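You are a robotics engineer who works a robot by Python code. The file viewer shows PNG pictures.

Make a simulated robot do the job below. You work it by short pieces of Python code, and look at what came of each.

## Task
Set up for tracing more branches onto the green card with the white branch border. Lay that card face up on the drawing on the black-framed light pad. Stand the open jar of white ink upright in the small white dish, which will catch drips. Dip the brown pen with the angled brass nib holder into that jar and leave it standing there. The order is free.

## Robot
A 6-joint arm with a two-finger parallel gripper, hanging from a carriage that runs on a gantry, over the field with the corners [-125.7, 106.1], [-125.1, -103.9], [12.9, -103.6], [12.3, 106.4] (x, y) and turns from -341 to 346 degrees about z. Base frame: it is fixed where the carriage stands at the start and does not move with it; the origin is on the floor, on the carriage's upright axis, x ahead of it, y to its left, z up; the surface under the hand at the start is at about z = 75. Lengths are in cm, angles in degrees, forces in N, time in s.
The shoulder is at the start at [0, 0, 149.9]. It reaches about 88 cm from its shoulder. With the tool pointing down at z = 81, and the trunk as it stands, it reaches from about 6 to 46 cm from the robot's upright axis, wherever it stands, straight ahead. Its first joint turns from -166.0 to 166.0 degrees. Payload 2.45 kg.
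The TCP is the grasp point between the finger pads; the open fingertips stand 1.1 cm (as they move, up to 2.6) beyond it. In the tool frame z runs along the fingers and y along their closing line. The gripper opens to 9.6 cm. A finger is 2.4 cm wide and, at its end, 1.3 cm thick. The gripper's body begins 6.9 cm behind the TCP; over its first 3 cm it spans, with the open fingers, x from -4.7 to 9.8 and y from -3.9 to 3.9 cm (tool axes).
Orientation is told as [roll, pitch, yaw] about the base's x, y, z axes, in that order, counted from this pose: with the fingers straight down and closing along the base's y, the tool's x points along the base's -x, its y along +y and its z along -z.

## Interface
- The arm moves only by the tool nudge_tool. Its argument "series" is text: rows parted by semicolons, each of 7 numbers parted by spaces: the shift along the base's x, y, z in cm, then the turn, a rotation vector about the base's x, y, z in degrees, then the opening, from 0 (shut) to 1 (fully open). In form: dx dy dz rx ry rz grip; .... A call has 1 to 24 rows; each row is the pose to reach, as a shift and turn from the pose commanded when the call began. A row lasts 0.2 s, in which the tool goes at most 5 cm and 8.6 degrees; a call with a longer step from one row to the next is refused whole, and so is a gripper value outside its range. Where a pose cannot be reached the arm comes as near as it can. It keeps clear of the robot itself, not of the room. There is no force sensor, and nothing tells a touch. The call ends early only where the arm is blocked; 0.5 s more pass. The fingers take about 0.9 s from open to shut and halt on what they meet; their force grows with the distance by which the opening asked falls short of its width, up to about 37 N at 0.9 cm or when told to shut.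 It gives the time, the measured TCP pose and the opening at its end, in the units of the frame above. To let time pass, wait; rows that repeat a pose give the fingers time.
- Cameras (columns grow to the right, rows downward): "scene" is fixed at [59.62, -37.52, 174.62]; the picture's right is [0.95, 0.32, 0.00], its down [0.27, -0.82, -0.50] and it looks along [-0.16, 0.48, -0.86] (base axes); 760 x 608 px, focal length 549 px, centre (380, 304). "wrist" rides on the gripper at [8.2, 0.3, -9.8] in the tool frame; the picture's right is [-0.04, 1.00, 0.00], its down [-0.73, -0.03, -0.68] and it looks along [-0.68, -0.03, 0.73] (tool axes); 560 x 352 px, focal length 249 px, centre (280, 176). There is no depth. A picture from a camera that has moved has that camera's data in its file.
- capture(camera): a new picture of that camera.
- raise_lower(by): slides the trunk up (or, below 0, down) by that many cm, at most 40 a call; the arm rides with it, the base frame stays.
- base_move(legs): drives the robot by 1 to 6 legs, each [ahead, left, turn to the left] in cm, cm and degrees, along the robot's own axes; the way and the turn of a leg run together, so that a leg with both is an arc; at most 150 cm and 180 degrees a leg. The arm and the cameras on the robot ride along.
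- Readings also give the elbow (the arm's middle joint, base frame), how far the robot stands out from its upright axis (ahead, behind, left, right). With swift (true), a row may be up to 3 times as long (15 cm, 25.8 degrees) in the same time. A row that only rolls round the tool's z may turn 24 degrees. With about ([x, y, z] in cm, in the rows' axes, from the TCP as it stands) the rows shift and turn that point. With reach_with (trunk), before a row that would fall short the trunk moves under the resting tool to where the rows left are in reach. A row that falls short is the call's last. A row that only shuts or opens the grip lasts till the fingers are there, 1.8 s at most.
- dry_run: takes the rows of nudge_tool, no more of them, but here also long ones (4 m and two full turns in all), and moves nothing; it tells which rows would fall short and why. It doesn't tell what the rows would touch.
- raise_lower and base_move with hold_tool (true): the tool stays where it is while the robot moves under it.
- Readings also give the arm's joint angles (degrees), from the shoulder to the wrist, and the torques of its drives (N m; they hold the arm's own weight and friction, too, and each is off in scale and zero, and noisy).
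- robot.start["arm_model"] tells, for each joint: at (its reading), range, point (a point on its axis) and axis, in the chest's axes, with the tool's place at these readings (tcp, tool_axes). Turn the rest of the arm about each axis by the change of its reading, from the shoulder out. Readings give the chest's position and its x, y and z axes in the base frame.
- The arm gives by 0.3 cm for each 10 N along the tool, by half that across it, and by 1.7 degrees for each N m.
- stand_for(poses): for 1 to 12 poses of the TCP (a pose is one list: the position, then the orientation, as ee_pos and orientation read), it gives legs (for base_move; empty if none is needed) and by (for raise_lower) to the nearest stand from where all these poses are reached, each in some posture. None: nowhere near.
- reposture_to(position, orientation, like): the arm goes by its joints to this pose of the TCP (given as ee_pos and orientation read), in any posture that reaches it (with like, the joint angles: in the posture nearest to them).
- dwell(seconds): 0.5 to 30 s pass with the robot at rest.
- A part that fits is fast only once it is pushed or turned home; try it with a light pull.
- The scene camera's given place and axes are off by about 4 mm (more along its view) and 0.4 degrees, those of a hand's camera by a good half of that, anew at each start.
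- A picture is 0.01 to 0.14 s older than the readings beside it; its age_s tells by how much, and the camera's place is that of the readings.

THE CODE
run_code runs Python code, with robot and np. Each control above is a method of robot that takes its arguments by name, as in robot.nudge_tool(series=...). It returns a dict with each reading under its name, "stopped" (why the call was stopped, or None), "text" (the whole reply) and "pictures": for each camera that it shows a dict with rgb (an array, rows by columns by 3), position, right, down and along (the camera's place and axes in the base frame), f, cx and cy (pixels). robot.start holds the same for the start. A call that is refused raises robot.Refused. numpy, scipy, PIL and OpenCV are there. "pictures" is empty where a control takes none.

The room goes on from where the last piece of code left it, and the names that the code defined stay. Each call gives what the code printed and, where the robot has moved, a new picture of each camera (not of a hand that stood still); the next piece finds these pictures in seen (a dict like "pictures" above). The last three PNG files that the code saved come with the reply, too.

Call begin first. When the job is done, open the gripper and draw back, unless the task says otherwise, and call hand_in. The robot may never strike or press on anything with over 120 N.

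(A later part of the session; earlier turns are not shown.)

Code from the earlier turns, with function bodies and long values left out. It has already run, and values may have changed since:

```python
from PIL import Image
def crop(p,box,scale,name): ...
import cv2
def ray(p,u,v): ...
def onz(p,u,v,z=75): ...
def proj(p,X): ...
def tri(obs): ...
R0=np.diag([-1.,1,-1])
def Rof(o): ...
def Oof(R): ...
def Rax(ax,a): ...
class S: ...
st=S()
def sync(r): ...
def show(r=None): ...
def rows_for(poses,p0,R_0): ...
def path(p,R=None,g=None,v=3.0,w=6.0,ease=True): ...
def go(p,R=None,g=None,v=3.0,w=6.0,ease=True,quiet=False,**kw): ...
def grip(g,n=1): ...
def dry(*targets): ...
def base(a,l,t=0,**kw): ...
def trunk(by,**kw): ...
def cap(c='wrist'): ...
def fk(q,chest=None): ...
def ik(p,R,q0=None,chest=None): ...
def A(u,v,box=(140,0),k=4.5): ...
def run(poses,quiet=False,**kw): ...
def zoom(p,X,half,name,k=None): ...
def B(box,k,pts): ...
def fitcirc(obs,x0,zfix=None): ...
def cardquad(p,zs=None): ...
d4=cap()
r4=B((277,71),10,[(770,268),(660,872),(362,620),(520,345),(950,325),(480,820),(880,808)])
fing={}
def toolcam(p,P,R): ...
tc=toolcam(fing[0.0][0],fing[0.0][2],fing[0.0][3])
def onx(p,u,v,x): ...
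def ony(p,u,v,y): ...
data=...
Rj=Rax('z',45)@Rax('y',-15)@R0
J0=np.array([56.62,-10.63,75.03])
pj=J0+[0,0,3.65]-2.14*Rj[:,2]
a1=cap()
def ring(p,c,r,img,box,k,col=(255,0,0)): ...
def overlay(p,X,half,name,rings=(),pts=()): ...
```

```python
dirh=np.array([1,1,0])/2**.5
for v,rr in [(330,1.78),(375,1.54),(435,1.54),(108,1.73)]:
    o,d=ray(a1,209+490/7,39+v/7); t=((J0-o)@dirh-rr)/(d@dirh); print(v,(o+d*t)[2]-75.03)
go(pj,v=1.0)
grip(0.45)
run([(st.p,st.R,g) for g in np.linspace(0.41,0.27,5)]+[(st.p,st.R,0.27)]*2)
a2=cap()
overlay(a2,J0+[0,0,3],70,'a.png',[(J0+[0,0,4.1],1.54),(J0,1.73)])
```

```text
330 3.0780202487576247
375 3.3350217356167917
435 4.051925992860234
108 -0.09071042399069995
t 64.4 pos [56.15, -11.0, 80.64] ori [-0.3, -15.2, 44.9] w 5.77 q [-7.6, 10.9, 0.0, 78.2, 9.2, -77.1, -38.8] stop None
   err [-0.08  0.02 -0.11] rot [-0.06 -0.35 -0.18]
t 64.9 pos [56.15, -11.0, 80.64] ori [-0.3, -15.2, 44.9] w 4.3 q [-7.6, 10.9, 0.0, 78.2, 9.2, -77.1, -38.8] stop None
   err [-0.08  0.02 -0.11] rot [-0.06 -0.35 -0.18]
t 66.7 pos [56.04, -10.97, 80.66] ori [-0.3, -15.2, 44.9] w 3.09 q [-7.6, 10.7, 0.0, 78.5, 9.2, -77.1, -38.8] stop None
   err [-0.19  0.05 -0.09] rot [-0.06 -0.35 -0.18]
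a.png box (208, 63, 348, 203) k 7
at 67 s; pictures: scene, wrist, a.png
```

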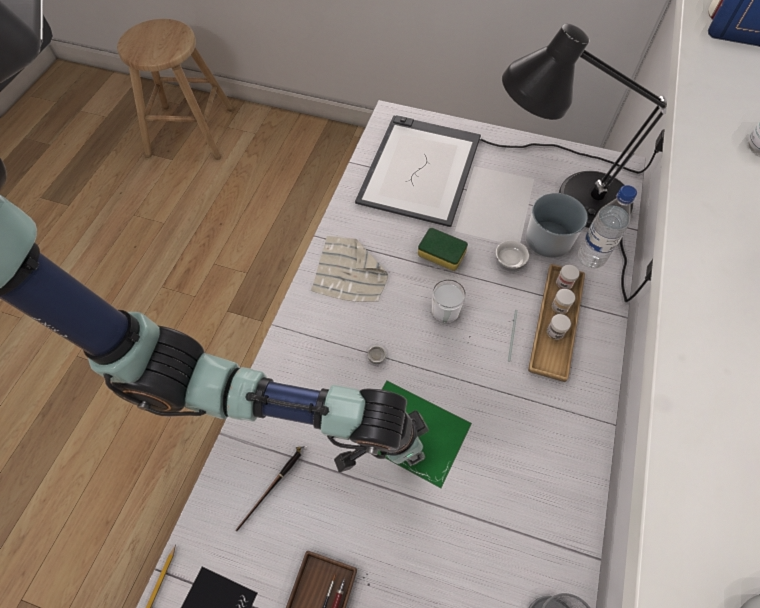

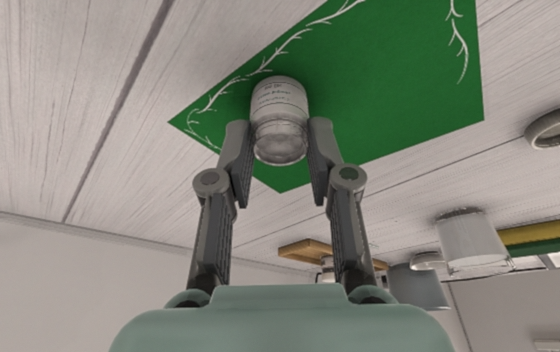

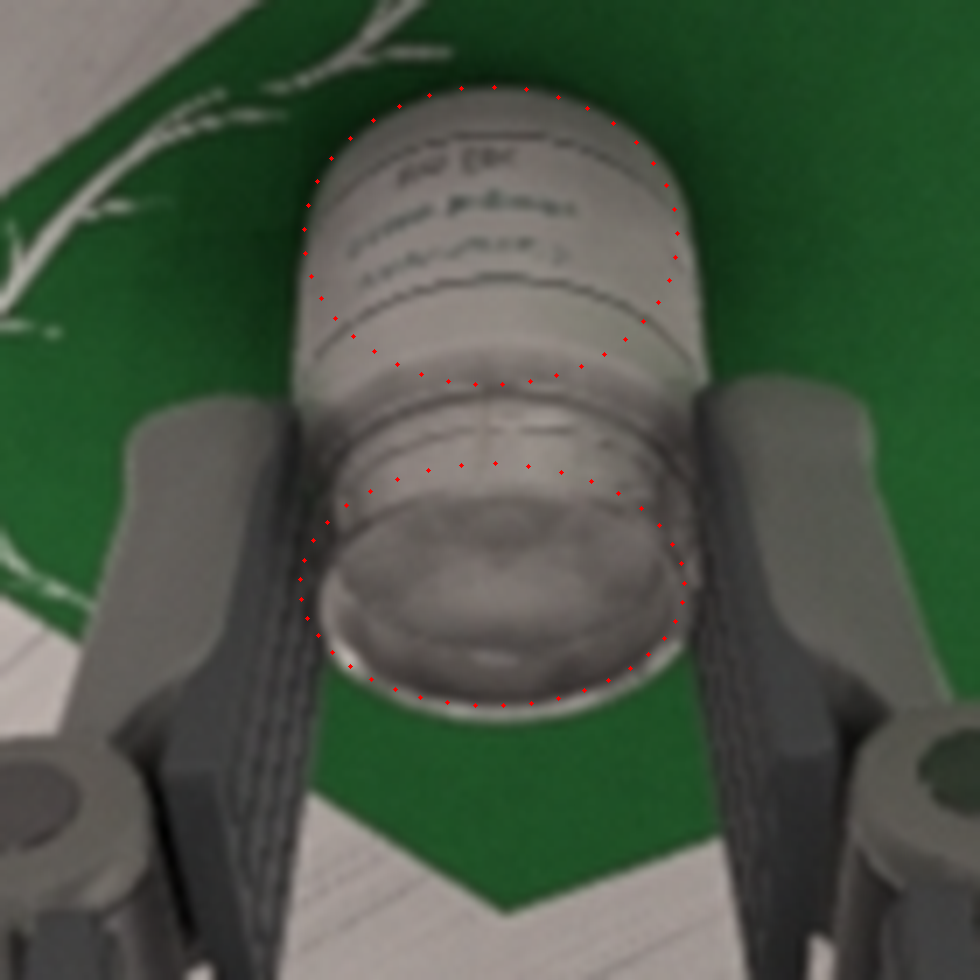

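```python
jar_off=J0-np.array(st.r['ee_pos']); print(jar_off)
go(pj+[0,0,2],v=0.6)
a3=cap()
go(pj+[0,0,12],v=1.5)
a4=cap()
im=np.hstack([x['rgb'][60:200,215:345] for x in (a2,a3,a4)]); crop(im,(0,0,390,140),3.6,'a.png')
```

```text
[ 0.58  0.34 -5.63]
t 68.2 pos [56.09, -10.96, 82.74] ori [-0.3, -15.2, 44.9] w 3.09 q [-7.6, 10.5, 0.0, 82.8, 9.0, -81.1, -38.1] stop None
   err [-0.14  0.06 -0.01] rot [-0.06 -0.35 -0.18]
t 70.6 pos [56.06, -11.04, 92.55] ori [-0.3, -15.2, 44.9] w 3.09 q [-7.6, 12.0, 0.0, 99.5, 9.0, -99.2, -35.3] stop None
   err [-0.17 -0.02 -0.2 ] rot [-0.06 -0.35 -0.18]
at 71 s; pictures: scene, wrist, a.png
```

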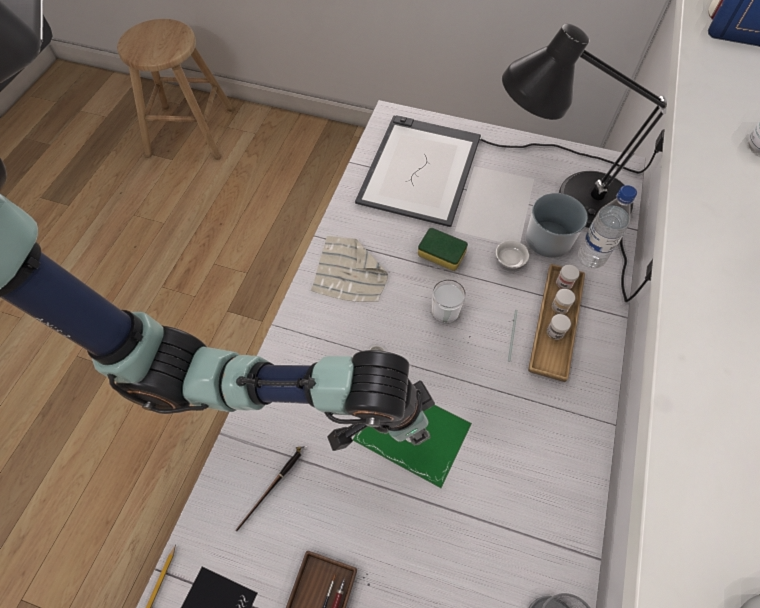

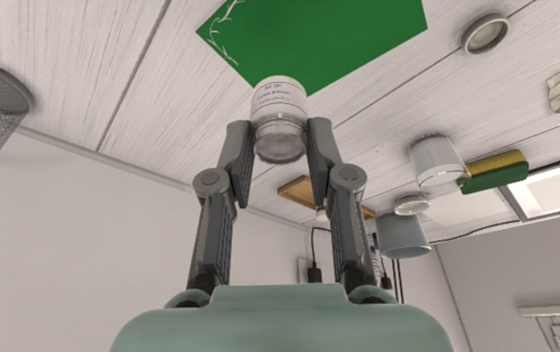

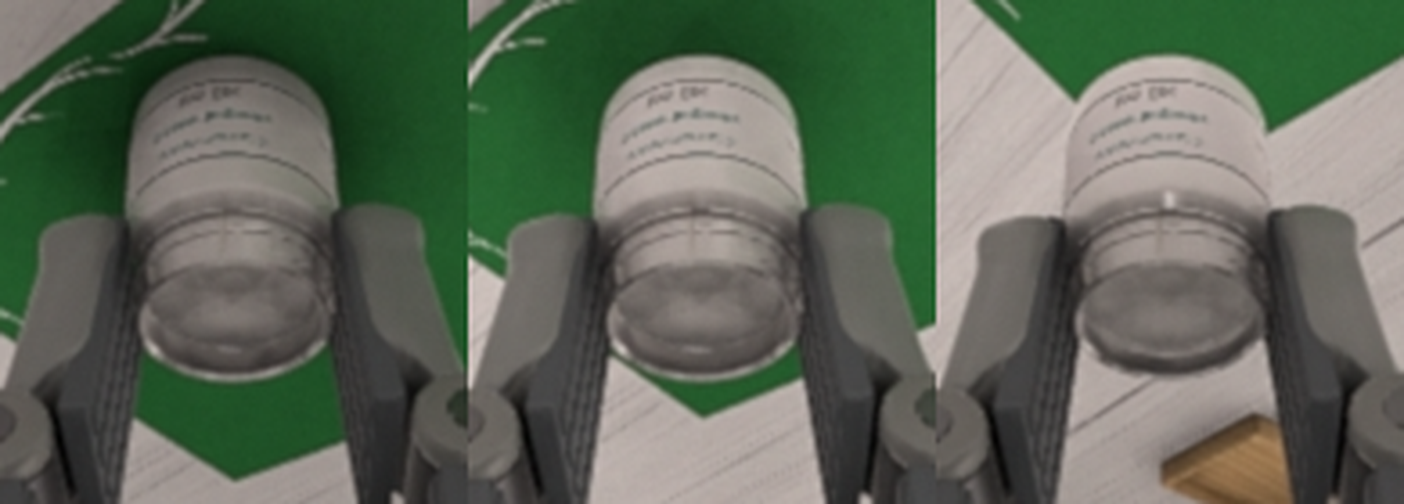

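```python
g0=st.g
base(0,32,hold_tool=True)
go([62,30,92],Rj,v=2.0)
go([63.5,35,88],Rj,v=1.5)
a5=cap()
D=np.array([64.85,36.88,77.8])
overlay(a5,D,70,'a.png',[(D,3.55)])
```

```text
t 77.7 pos [56.18, -11.2, 92.77] ori [-0.4, -15.1, 44.8] w 3.09 q [33.5, 24.4, 0.0, 81.1, 15.1, -101.8, -75.2] stop None
[12.05, 11.72, -0.6] [11.99, 11.74, 140.27]
t 84.2 pos [62.01, 29.94, 91.92] ori [0.0, -14.9, 45.1] w 3.09 q [-17.6, 23.8, 0.0, 80.7, 7.0, -91.2, -27.2] stop None
   err [ 0.01 -0.06 -0.08] rot [-0.07  0.07  0.1 ]
t 85.9 pos [63.41, 34.92, 87.87] ori [0.0, -14.9, 45.1] w 3.09 q [-22.5, 29.4, 0.0, 64.1, 6.0, -79.7, -23.6] stop None
   err [-0.09 -0.08 -0.13] rot [-0.07  0.07  0.1 ]
a.png box (215, 8, 355, 148) k 7
at 86 s; pictures: scene, wrist, a.png
```

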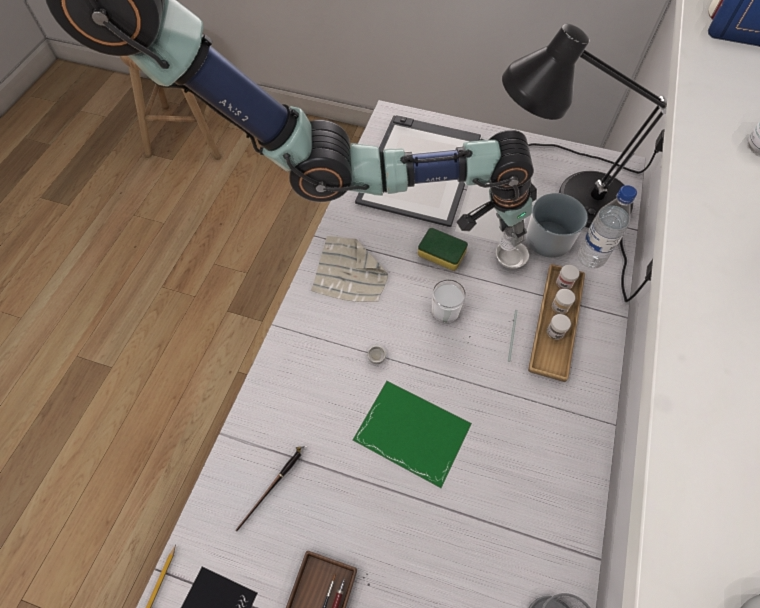

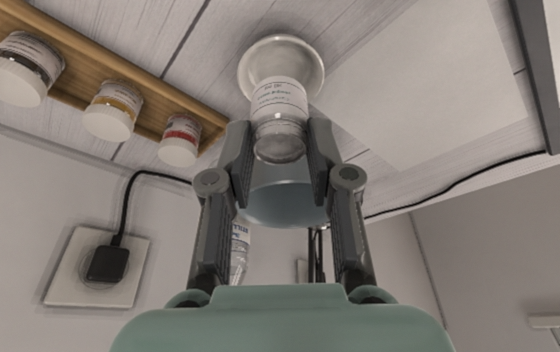

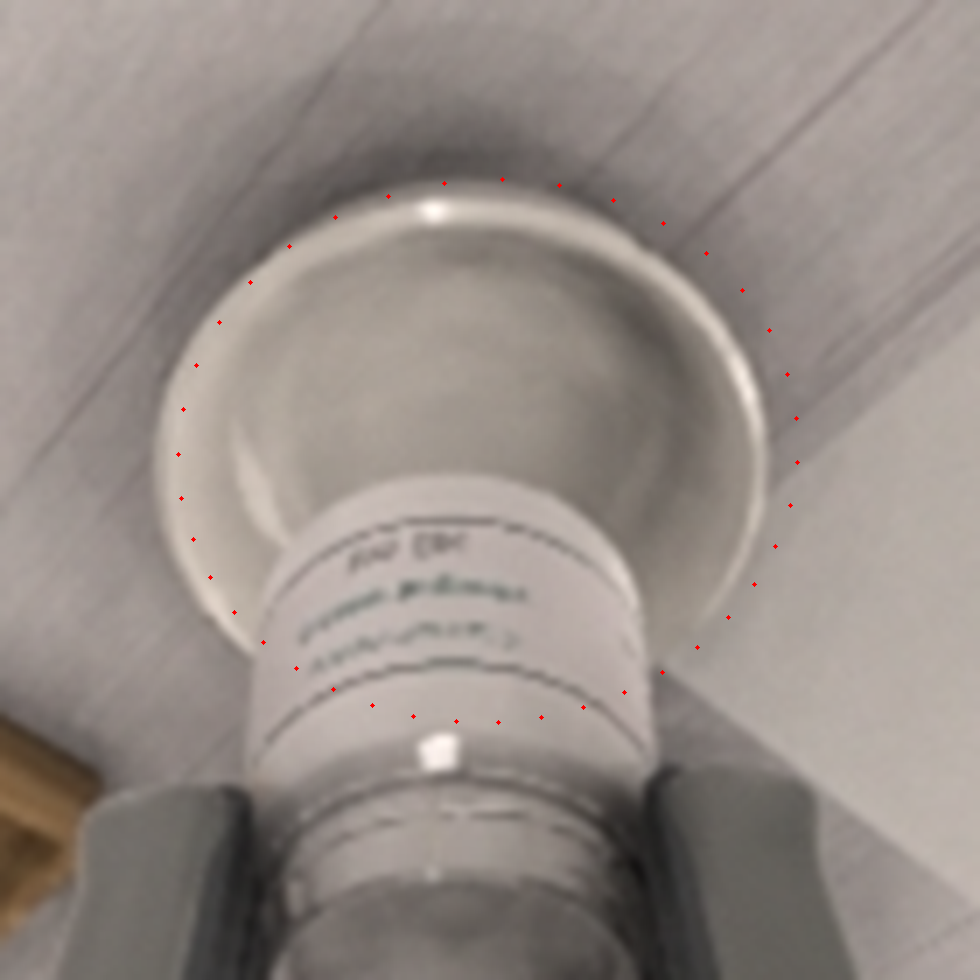

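```python
r5=B((215,8),7,[(155,450),(768,450),(460,192),(250,275),(680,268),(215,615),(715,610)])
x,e=fitcirc([(a5,r5)],[65,37,3.5],77.8); print(x,e)
print(fitcirc([(a5,r5),(d4,r4)],[65,37,3.5,77.5]))
D=np.array([x[0],x[1],77.8])
pd=np.array([D[0],D[1],75.0])-jar_off
go(pd+[0,0,4.5],v=1.0)
go(pd+[0,0,2.2],v=0.8)
a6=cap()
overlay(a6,D,80,'a.png',[(D,3.55)])
```

```text
[65.11 36.74  3.52] 0.037423408043380846
(array([65.75, 37.39,  3.78, 76.42]), np.float64(0.1519442660531225))
t 87.7 pos [64.43, 36.36, 84.98] ori [0.0, -14.9, 45.1] w 3.09 q [-23.5, 33.7, 0.0, 51.2, 6.0, -71.1, -23.5] stop None
   err [-0.1  -0.04 -0.15] rot [-0.07  0.07  0.1 ]
t 88.7 pos [64.44, 36.27, 82.71] ori [0.1, -14.9, 45.1] w 3.09 q [-23.5, 35.3, 0.0, 44.0, 6.2, -65.5, -24.1] stop None
   err [-0.09 -0.13 -0.12] rot [-0.    0.14  0.13]
a.png box (198, 29, 358, 189) k 6
at 89 s; pictures: scene, wrist, a.png
```

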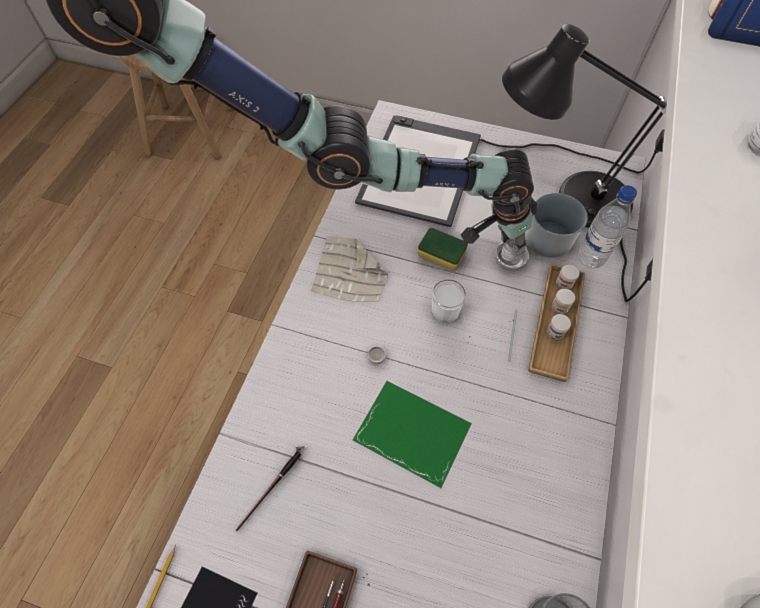

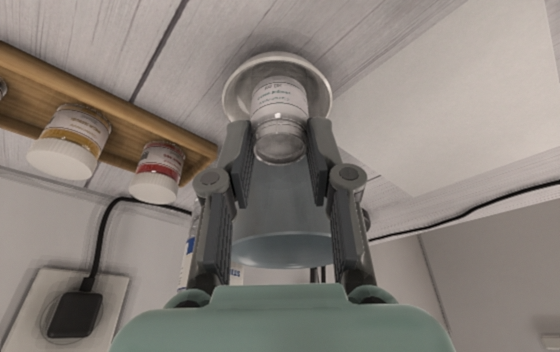

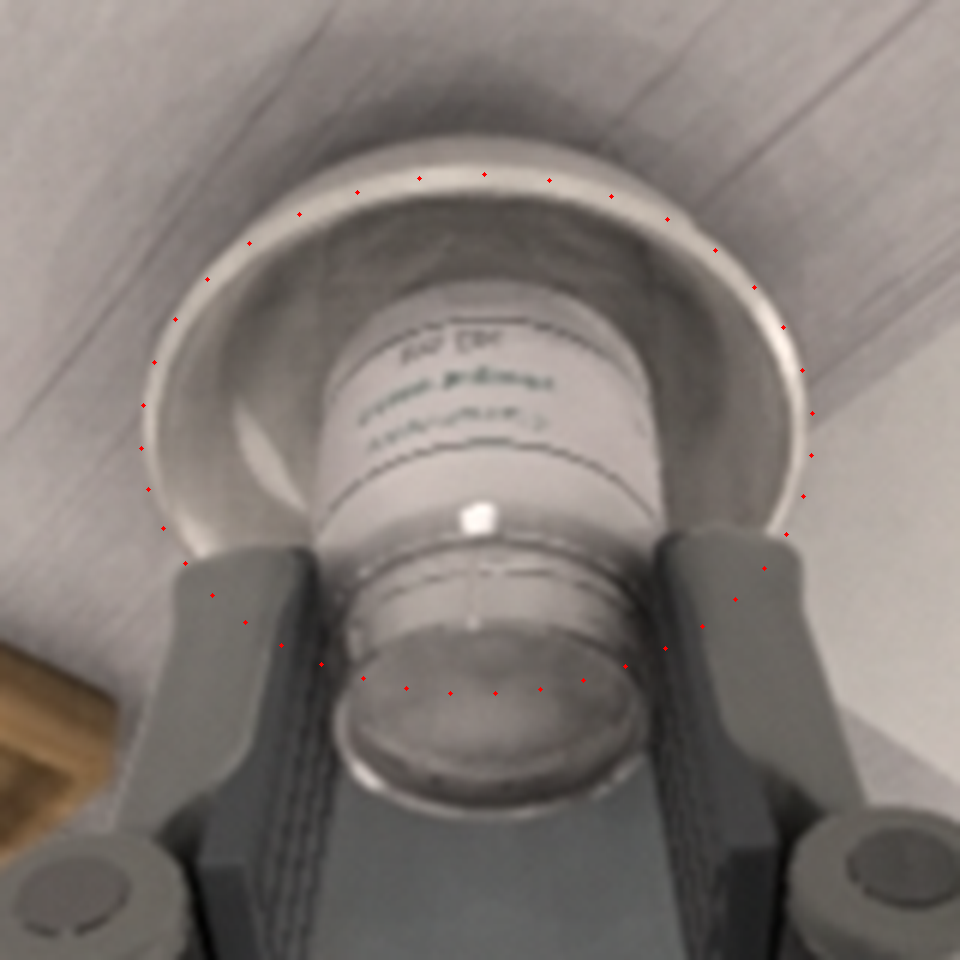

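```python
r6=B((198,29),6,[(142,430),(809,420),(480,163),(230,245),(735,262),(180,550),(790,525)])
print(fitcirc([(a5,r5),(a6,r6)],[65,37,3.5,77.5]))
print('jar now',np.array(st.r['ee_pos'])+jar_off)
pd=pd+[0.1,0.12,0]
for dz in [1.7,1.4,1.2,1.0,0.85,0.7,0.55,0.4,0.25,0.1,0]:
    r=go(pd+[0,0,dz],ease=False,quiet=True)
    e=np.array(r['ee_pos'])-st.p
    print(dz,r['ee_pos'],e,r['joint torques'],r['grip_width'])
    if e[2]>0.1: break
a7=cap()
overlay(a7,D,80,'a.png',[(D,3.55)])
```

```text
(array([65.29, 36.91,  3.61, 77.43]), np.float64(0.0779703839641277))
jar now [65.02 36.61 77.08]
1.7 [64.57, 36.52, 82.29] [-0.06 -0.   -0.04] [0.27, 18.78, -0.03, 5.44, 0.01, 0.26, -0.07] 3.09
1.4 [64.64, 36.64, 81.82] [ 0.01  0.12 -0.21] [0.34, 18.95, -0.05, 5.5, 0.01, 0.28, -0.11] 3.09
1.2 [64.57, 36.53, 81.68] [-0.06  0.01 -0.15] [0.48, 19.16, -0.14, 5.39, 0.05, 0.39, -0.14] 3.09
1.0 [64.62, 36.47, 81.47] [-0.01 -0.05 -0.16] [0.45, 19.27, -0.06, 5.47, 0.02, 0.36, -0.11] 3.09
0.85 [64.66, 36.47, 81.27] [ 0.03 -0.05 -0.21] [0.42, 19.49, -0.11, 5.26, 0.04, 0.34, -0.13] 3.09
0.7 [64.72, 36.56, 81.26] [ 0.09  0.04 -0.07] [0.78, 18.1, -0.03, 5.09, -0.01, 0.25, -0.14] 3.09
0.55 [64.71, 36.56, 81.26] [0.08 0.04 0.08] [0.21, 17.15, -0.07, 4.31, -0.11, 0.13, -0.08] 3.09
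0.4 [64.72, 36.57, 81.24] [0.09 0.05 0.21] [0.67, 14.97, -0.09, 3.38, -0.02, 0.18, -0.16] 3.09
a.png box (197, 42, 357, 202) k 6
at 93 s; pictures: scene, wrist, a.png
```

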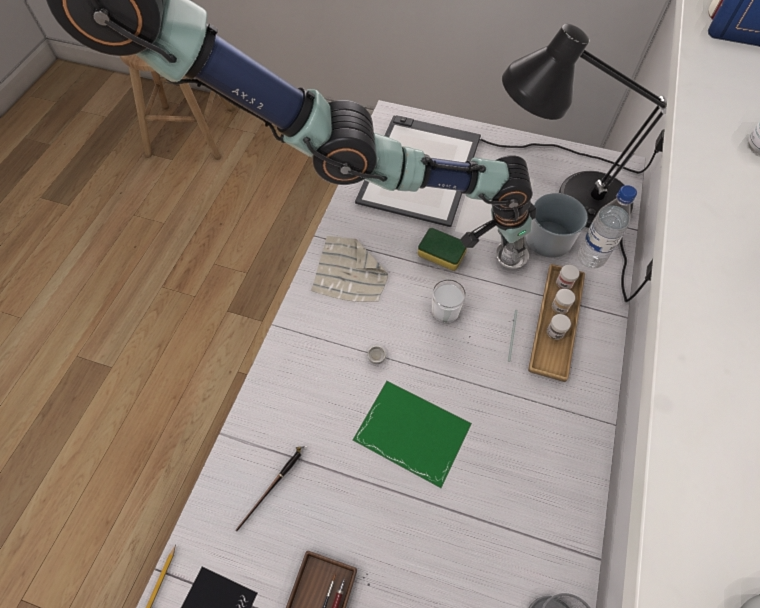

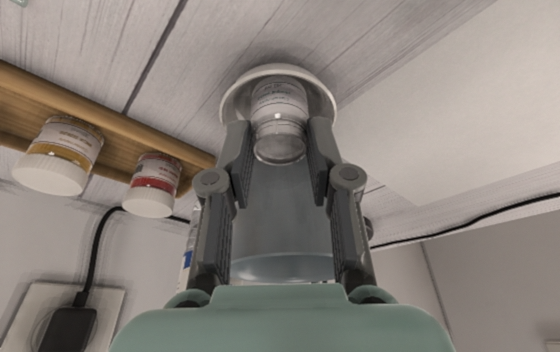

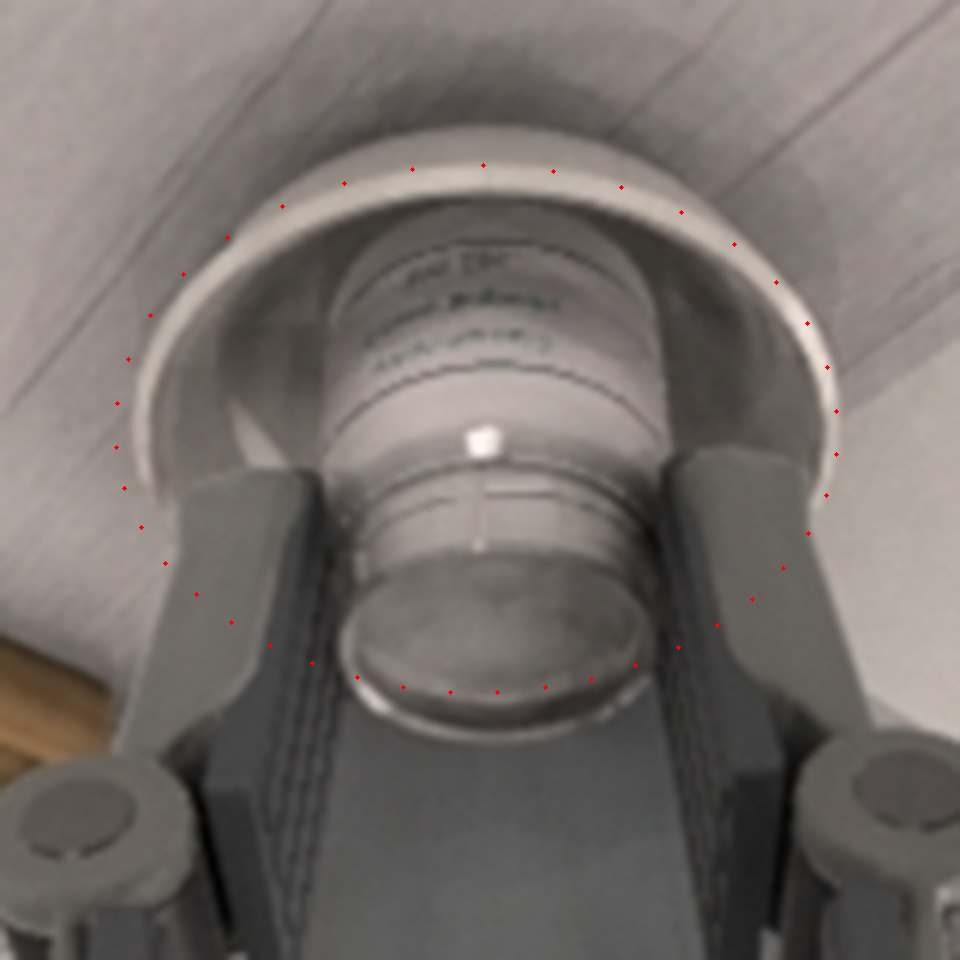

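```python
go(pd+[0,0,0.65],ease=False)
run([(st.p,st.R,g) for g in np.linspace(0.31,0.47,5)]+[(st.p,st.R,0.47)])
a8=cap()
go(pd+[0,0,4],v=1.0)
go(pd+[0,0,6],g=0.8,v=1.0)
a9=cap()
J1=np.array([65.3,36.9,75.63])
overlay(a8,D,70,'a.png',[(J1+[0,0,4.1],1.54)])
overlay(a9,D,60,'b.png',[(J1+[0,0,4.1],1.54),(J1,1.73)])
```

```text
t 94.1 pos [64.52, 36.44, 81.3] ori [0.1, -14.9, 45.2] w 3.09 q [-23.6, 37.2, 0.0, 37.6, 6.4, -60.9, -24.6] stop None
   err [-0.11 -0.08  0.02] rot [-0.    0.14  0.23]
t 95.9 pos [64.6, 36.55, 81.2] ori [0.0, -15.1, 45.2] w 4.51 q [-23.6, 37.5, 0.0, 36.9, 6.4, -60.5, -24.6] stop None
   err [-0.03  0.03 -0.08] rot [ 0.07 -0.07  0.2 ]
t 97.4 pos [64.58, 36.48, 84.58] ori [0.0, -15.1, 45.2] w 4.51 q [-23.6, 34.2, 0.0, 49.4, 6.0, -69.7, -23.5] stop None
   err [-0.05 -0.04 -0.05] rot [ 0.07 -0.07  0.2 ]
t 98.2 pos [64.57, 36.41, 86.48] ori [-0.1, -15.1, 45.2] w 7.74 q [-23.6, 33.0, 0.0, 55.3, 5.8, -74.3, -23.0] stop None
   err [-0.06 -0.11 -0.15] rot [ 0.   -0.14  0.17]
a.png box (207, 54, 347, 194) k 7
b.png box (218, 9, 338, 129) k 8
at 98 s; pictures: scene, wrist, a.png, b.png
```

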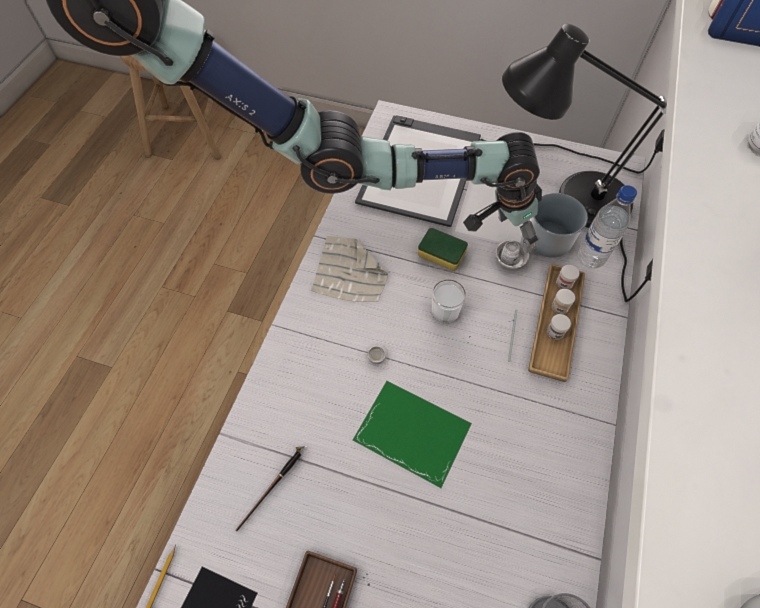

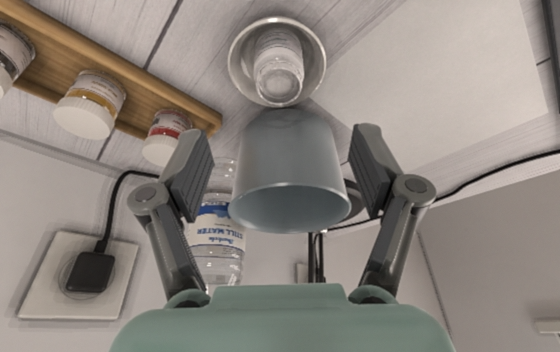

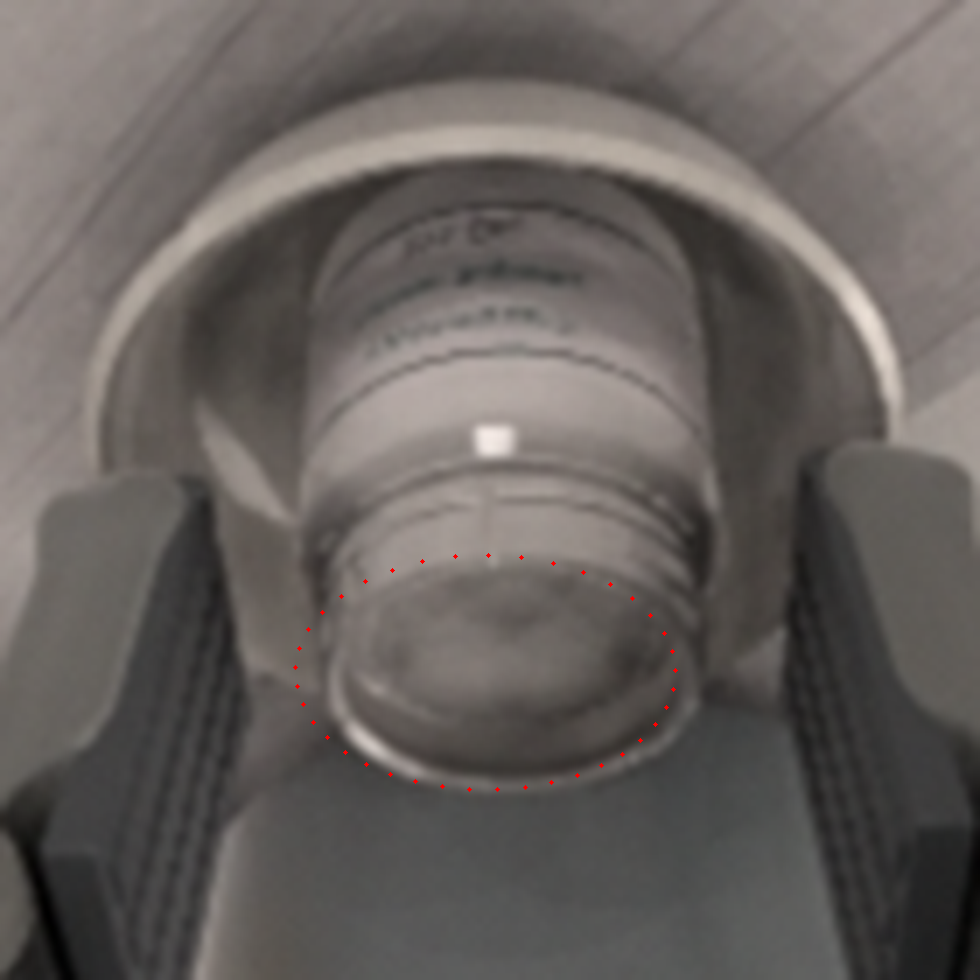

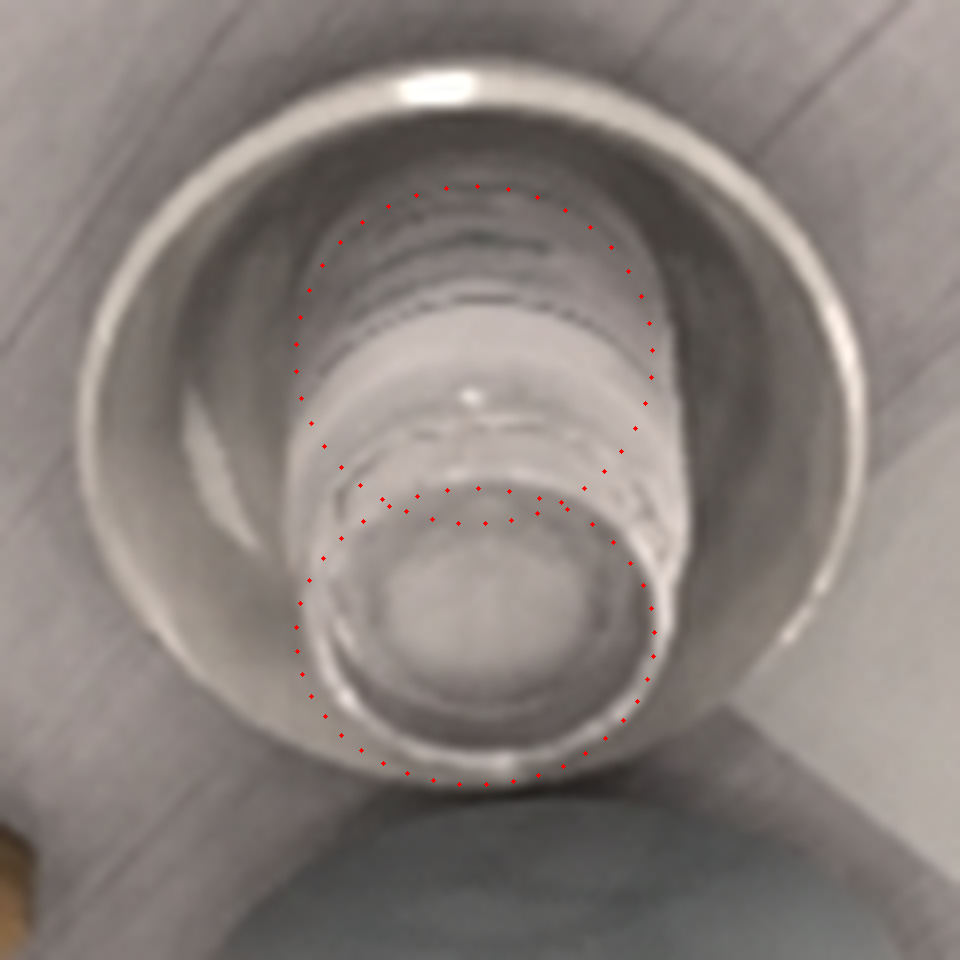

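```python
go([55,28,92],Rj,g=1.0)
go([48,28,93],Rof([0,0,0]))
base(-18,28)
trunk(5)
go([30,56,95],Rof([0,0,0])); l1=cap()
go([38,50,88],Rof([0,0,0])); l2=cap()
go([24,60,86],Rof([0,0,0])); l3=cap()
crop(l1,(0,0,560,352),2.2,'a.png');crop(l2,(0,0,560,352),2.2,'b.png');crop(l3,(0,0,560,352),2.2,'c.png')
```

```text
t 100.1 pos [54.98, 27.87, 91.87] ori [-0.1, -15.2, 45.2] w 9.59 q [-17.8, 12.0, 0.0, 98.1, 7.0, -96.5, -26.2] stop None
   err [-0.02 -0.13 -0.13] rot [ 0.07 -0.21  0.17]
t 102.6 pos [48.03, 27.93, 92.92] ori [0.0, 0.1, -0.1] w 9.59 q [-24.8, 10.8, 0.0, 103.1, 0.0, -114.0, 24.4] stop None
   err [ 0.03 -0.07 -0.08] rot [ 0.   0.1 -0.1]
t 104.9 pos [30.13, 56.1, 92.84] ori [0.0, 0.1, 0.1] w 9.59 q [-24.8, 10.8, 0.0, 103.1, 0.0, -114.0, 24.2] stop None
[-5.98, 40.2, -0.6] [-5.7, 39.88, 140.13]
t 106.1 pos [30.18, 56.29, 97.9] ori [0.0, 0.1, 0.1] w 9.59 q [-24.7, 10.8, 0.0, 103.2, 0.1, -114.1, 24.2] stop None
[-5.76, 39.98, 145.19]
t 106.9 pos [30.09, 55.92, 95.01] ori [0.0, 0.2, 0.1] w 9.59 q [-24.4, 9.2, 0.0, 99.6, 0.1, -109.0, 23.9] stop None
   err [ 0.09 -0.08  0.01] rot [-0.   0.2  0.1]
t 108.6 pos [38.04, 50.07, 88.1] ori [0.0, 0.2, 0.1] w 9.59 q [-13.3, 18.0, 0.0, 74.5, 0.1, -92.7, 12.7] stop None
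   err [0.04 0.07 0.1 ] rot [-0.   0.2  0.1]
t 110.6 pos [24.08, 59.86, 85.94] ori [-0.1, 0.1, 0.1] w 9.59 q [-34.3, 2.6, 0.0, 90.9, 0.0, -93.6, 33.7] stop None
   err [ 0.08 -0.14 -0.06] rot [-0.1  0.1  0.1]
at 111 s; pictures: scene, wrist, a.png, b.png, c.png
```

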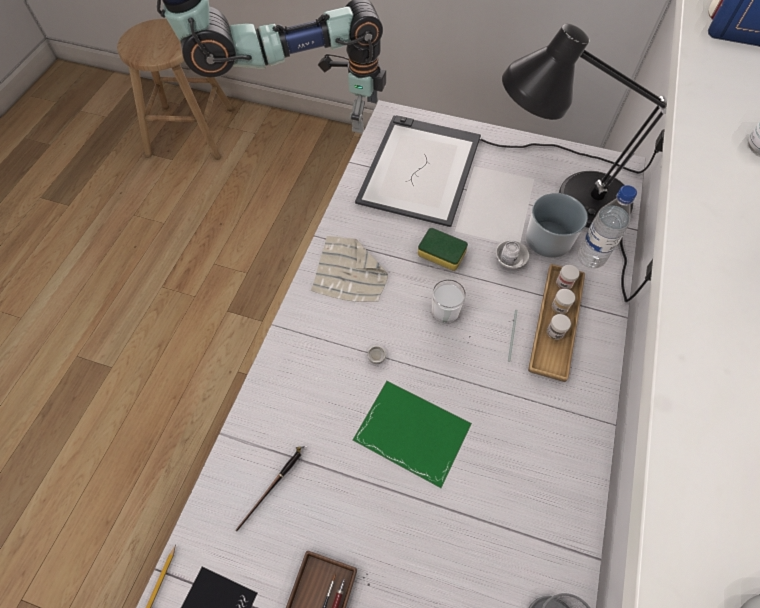

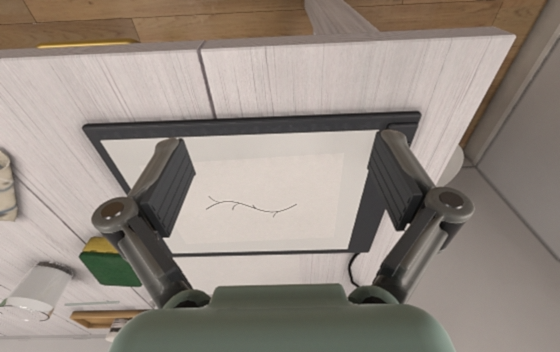

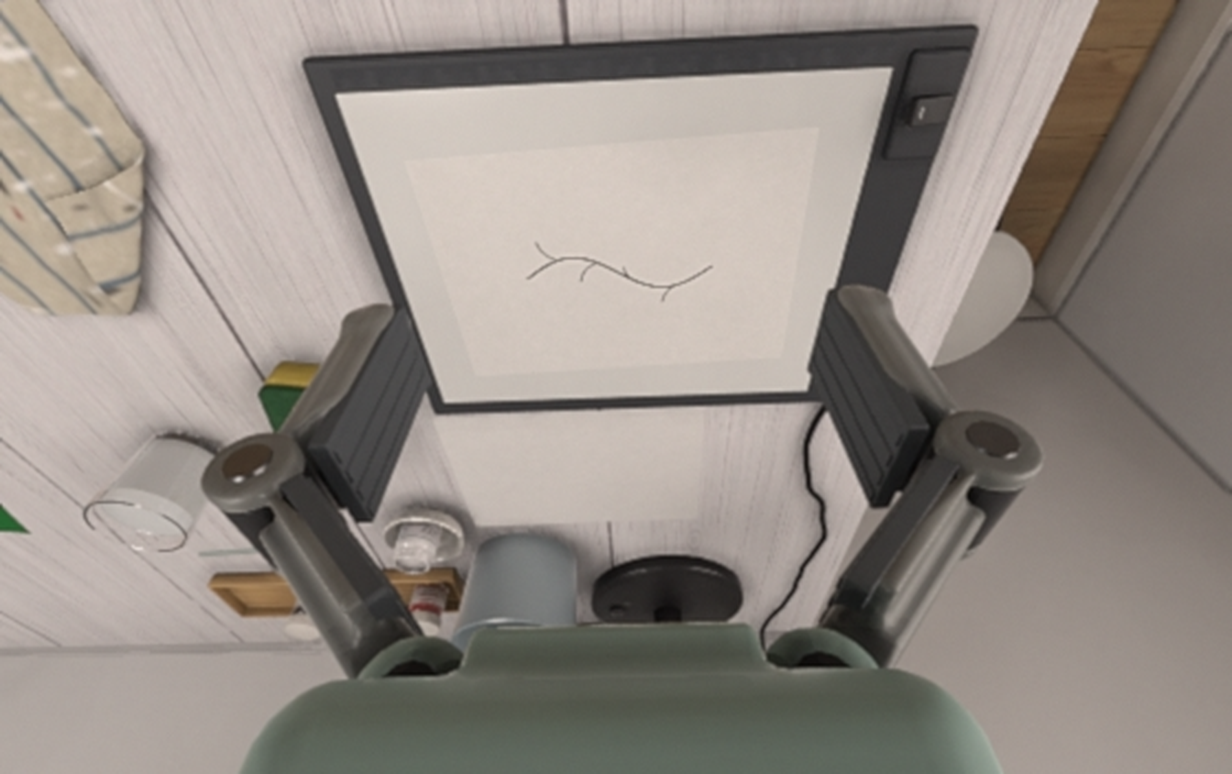

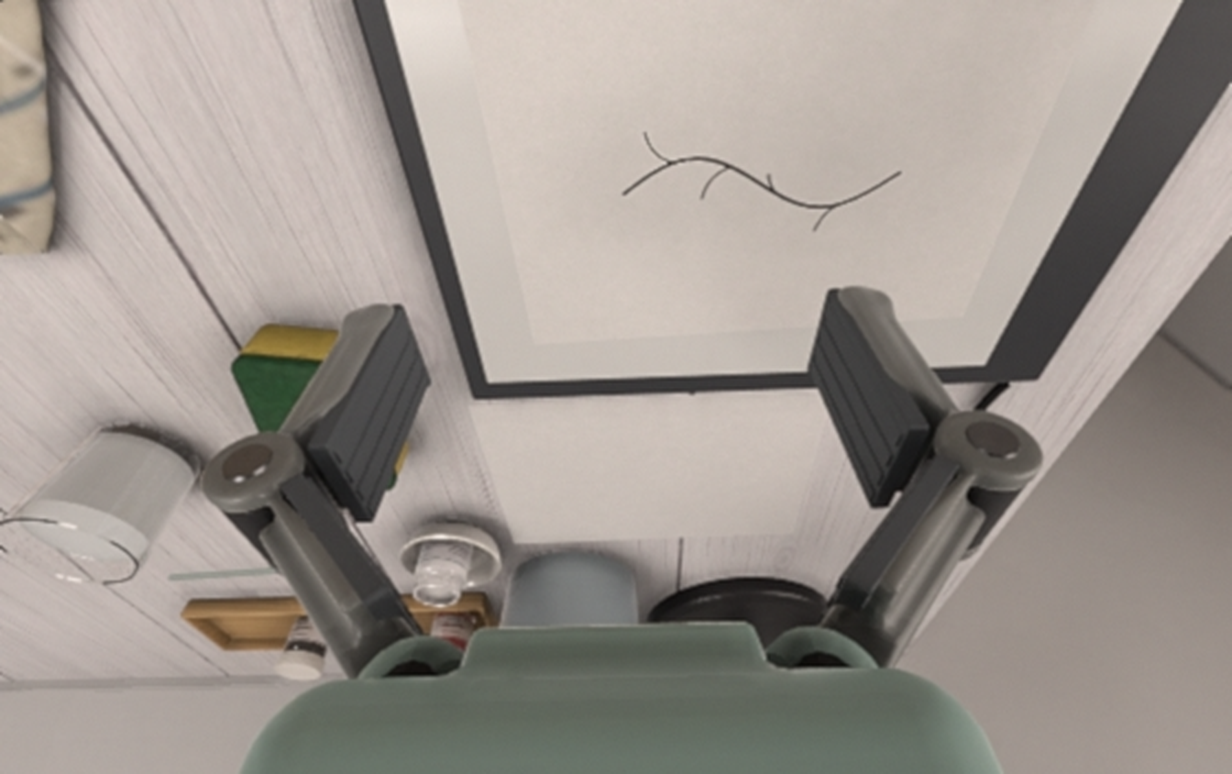

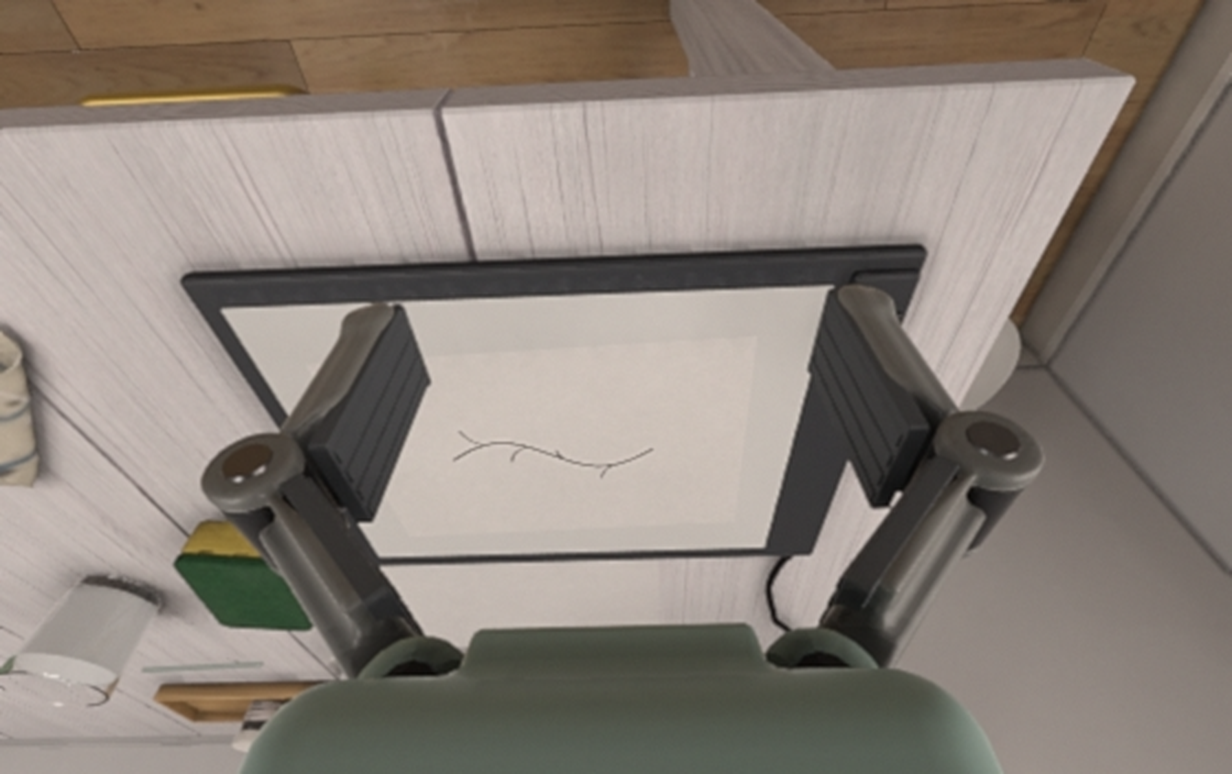

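```python
def T(*a): return tri([(p,u/2.2,v/2.2) for p,u,v in a])
print('br1',T((l1,528,279),(l2,623,194),(l3,454,460)))
print('br2',T((l1,712,266),(l2,901,172),(l3,652,449)))
print('white NR',T((l1,336,93),(l3,221,307)))
print('white FR',T((l1,442,402),(l2,487,383)))
zp=75.8
for n,(u,v) in dict(s1=(405,161),s2=(819,127),s3=(782,357),s4=(474,376),w1=(336,93),w2=(892,68),w3=(806,390),w4=(442,402),o1=(304,62),o2=(977,28),sw=(930,110)).items(): print(n,onz(l1,u/2.2,v/2.2,zp))
for u,v in [(0,128),(440,108),(1133,77)]: print('edge',onz(l3,u/2.2,v/2.2,75))
o,d=ray(l3,452/2.2,88/2.2); print('edge bottom',o+d*(onz(l3,440/2.2,108/2.2,75)[0]-o[0])/d[0])
for u,v in [(85,103),(300,93)]: print('yellow',[onz(l3,u/2.2,v/2.2,z) for z in (68,50,0)])
```

```text
br1 (array([39.05, 50.28, 76.11]), [array([0.21, 0.16]), array([0.14, 0.02]), array([-0.38, -0.17])])
br2 (array([38.55, 61.31, 76.13]), [array([0.59, 0.09]), array([-0.44, -0.28]), array([-0.35,  0.09])])
white NR (array([28.62, 42.59, 75.99]), [array([0.33, 0.23]), array([-0.41, -0.15])])
white FR (array([48.17, 42.98, 77.13]), [array([0.21, 0.47]), array([-0.31, -0.67])])
s1 [31.95 44.83 75.8 ]
s2 [31.07 65.99 75.8 ]
s3 [45.93 66.62 75.8 ]
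s4 [46.88 45.24 75.8 ]
w1 [28.65 42.47 75.8 ]
w2 [28.58 68.85 75.8 ]
w3 [49.08 68.85 75.8 ]
w4 [49.33 42.34 75.8 ]
o1 [27.3  41.48 75.8 ]
o2 [27.12 72.16 75.8 ]
sw [30.48 71.25 75.8 ]
edge [21.42 37.85 75.  ]
edge [21.36 53.85 75.  ]
edge [21.28 77.58 75.  ]
edge bottom [21.36 53.7  72.44]
yellow [array([22.4 , 35.16, 68.  ]), array([26.7 , 18.89, 50.  ]), array([ 38.65, -26.31,   0.  ])]
yellow [array([22.36, 45.39, 68.  ]), array([26.64, 35.74, 50.  ]), array([38.52,  8.95,  0.  ])]
at 111 s; pictures: none, as the robot has not moved
```

```python
go([26,45,92],Rof([0,0,0]))
base(-18,-52)
go([14,-4,84],Rof([0,0,0])); e1=cap()
go([10,-4,78],Rax('y',-25)@R0); e2=cap()
crop(e1,(0,0,560,352),2.2,'a.png');crop(e2,(0,0,560,352),2.2,'b.png')
```

```text
t 112.8 pos [25.99, 44.82, 92.02] ori [0.0, 0.1, 0.1] w 9.59 q [-9.2, -2.9, 0.0, 108.3, 0.0, -105.6, 8.6] stop None
   err [-0.01 -0.18  0.02] rot [-0.   0.1  0.1]
t 116.1 pos [7.53, -6.9, 92.0] ori [0.0, 0.1, 0.0] w 9.59 q [-9.2, -2.9, 0.0, 108.3, 0.0, -105.6, 8.7] stop None
[-23.85, -11.7, -0.6] [-24.01, -11.78, 145.1]
t 117.5 pos [14.06, -4.18, 83.96] ori [-0.1, 0.3, 0.0] w 9.59 q [-12.0, 8.4, 0.0, 80.2, 0.0, -88.9, 11.5] stop None
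   err [ 0.06 -0.18 -0.04] rot [-0.1  0.3  0. ]
t 119.2 pos [10.05, -4.1, 77.98] ori [0.0, -24.8, -0.1] w 9.59 q [-18.0, -9.5, 0.0, 84.4, -9.4, -51.4, 21.9] stop None
   err [ 0.05 -0.1  -0.02] rot [ 0.   0.2 -0.1]
at 119 s; pictures: scene, wrist, a.png, b.png
```

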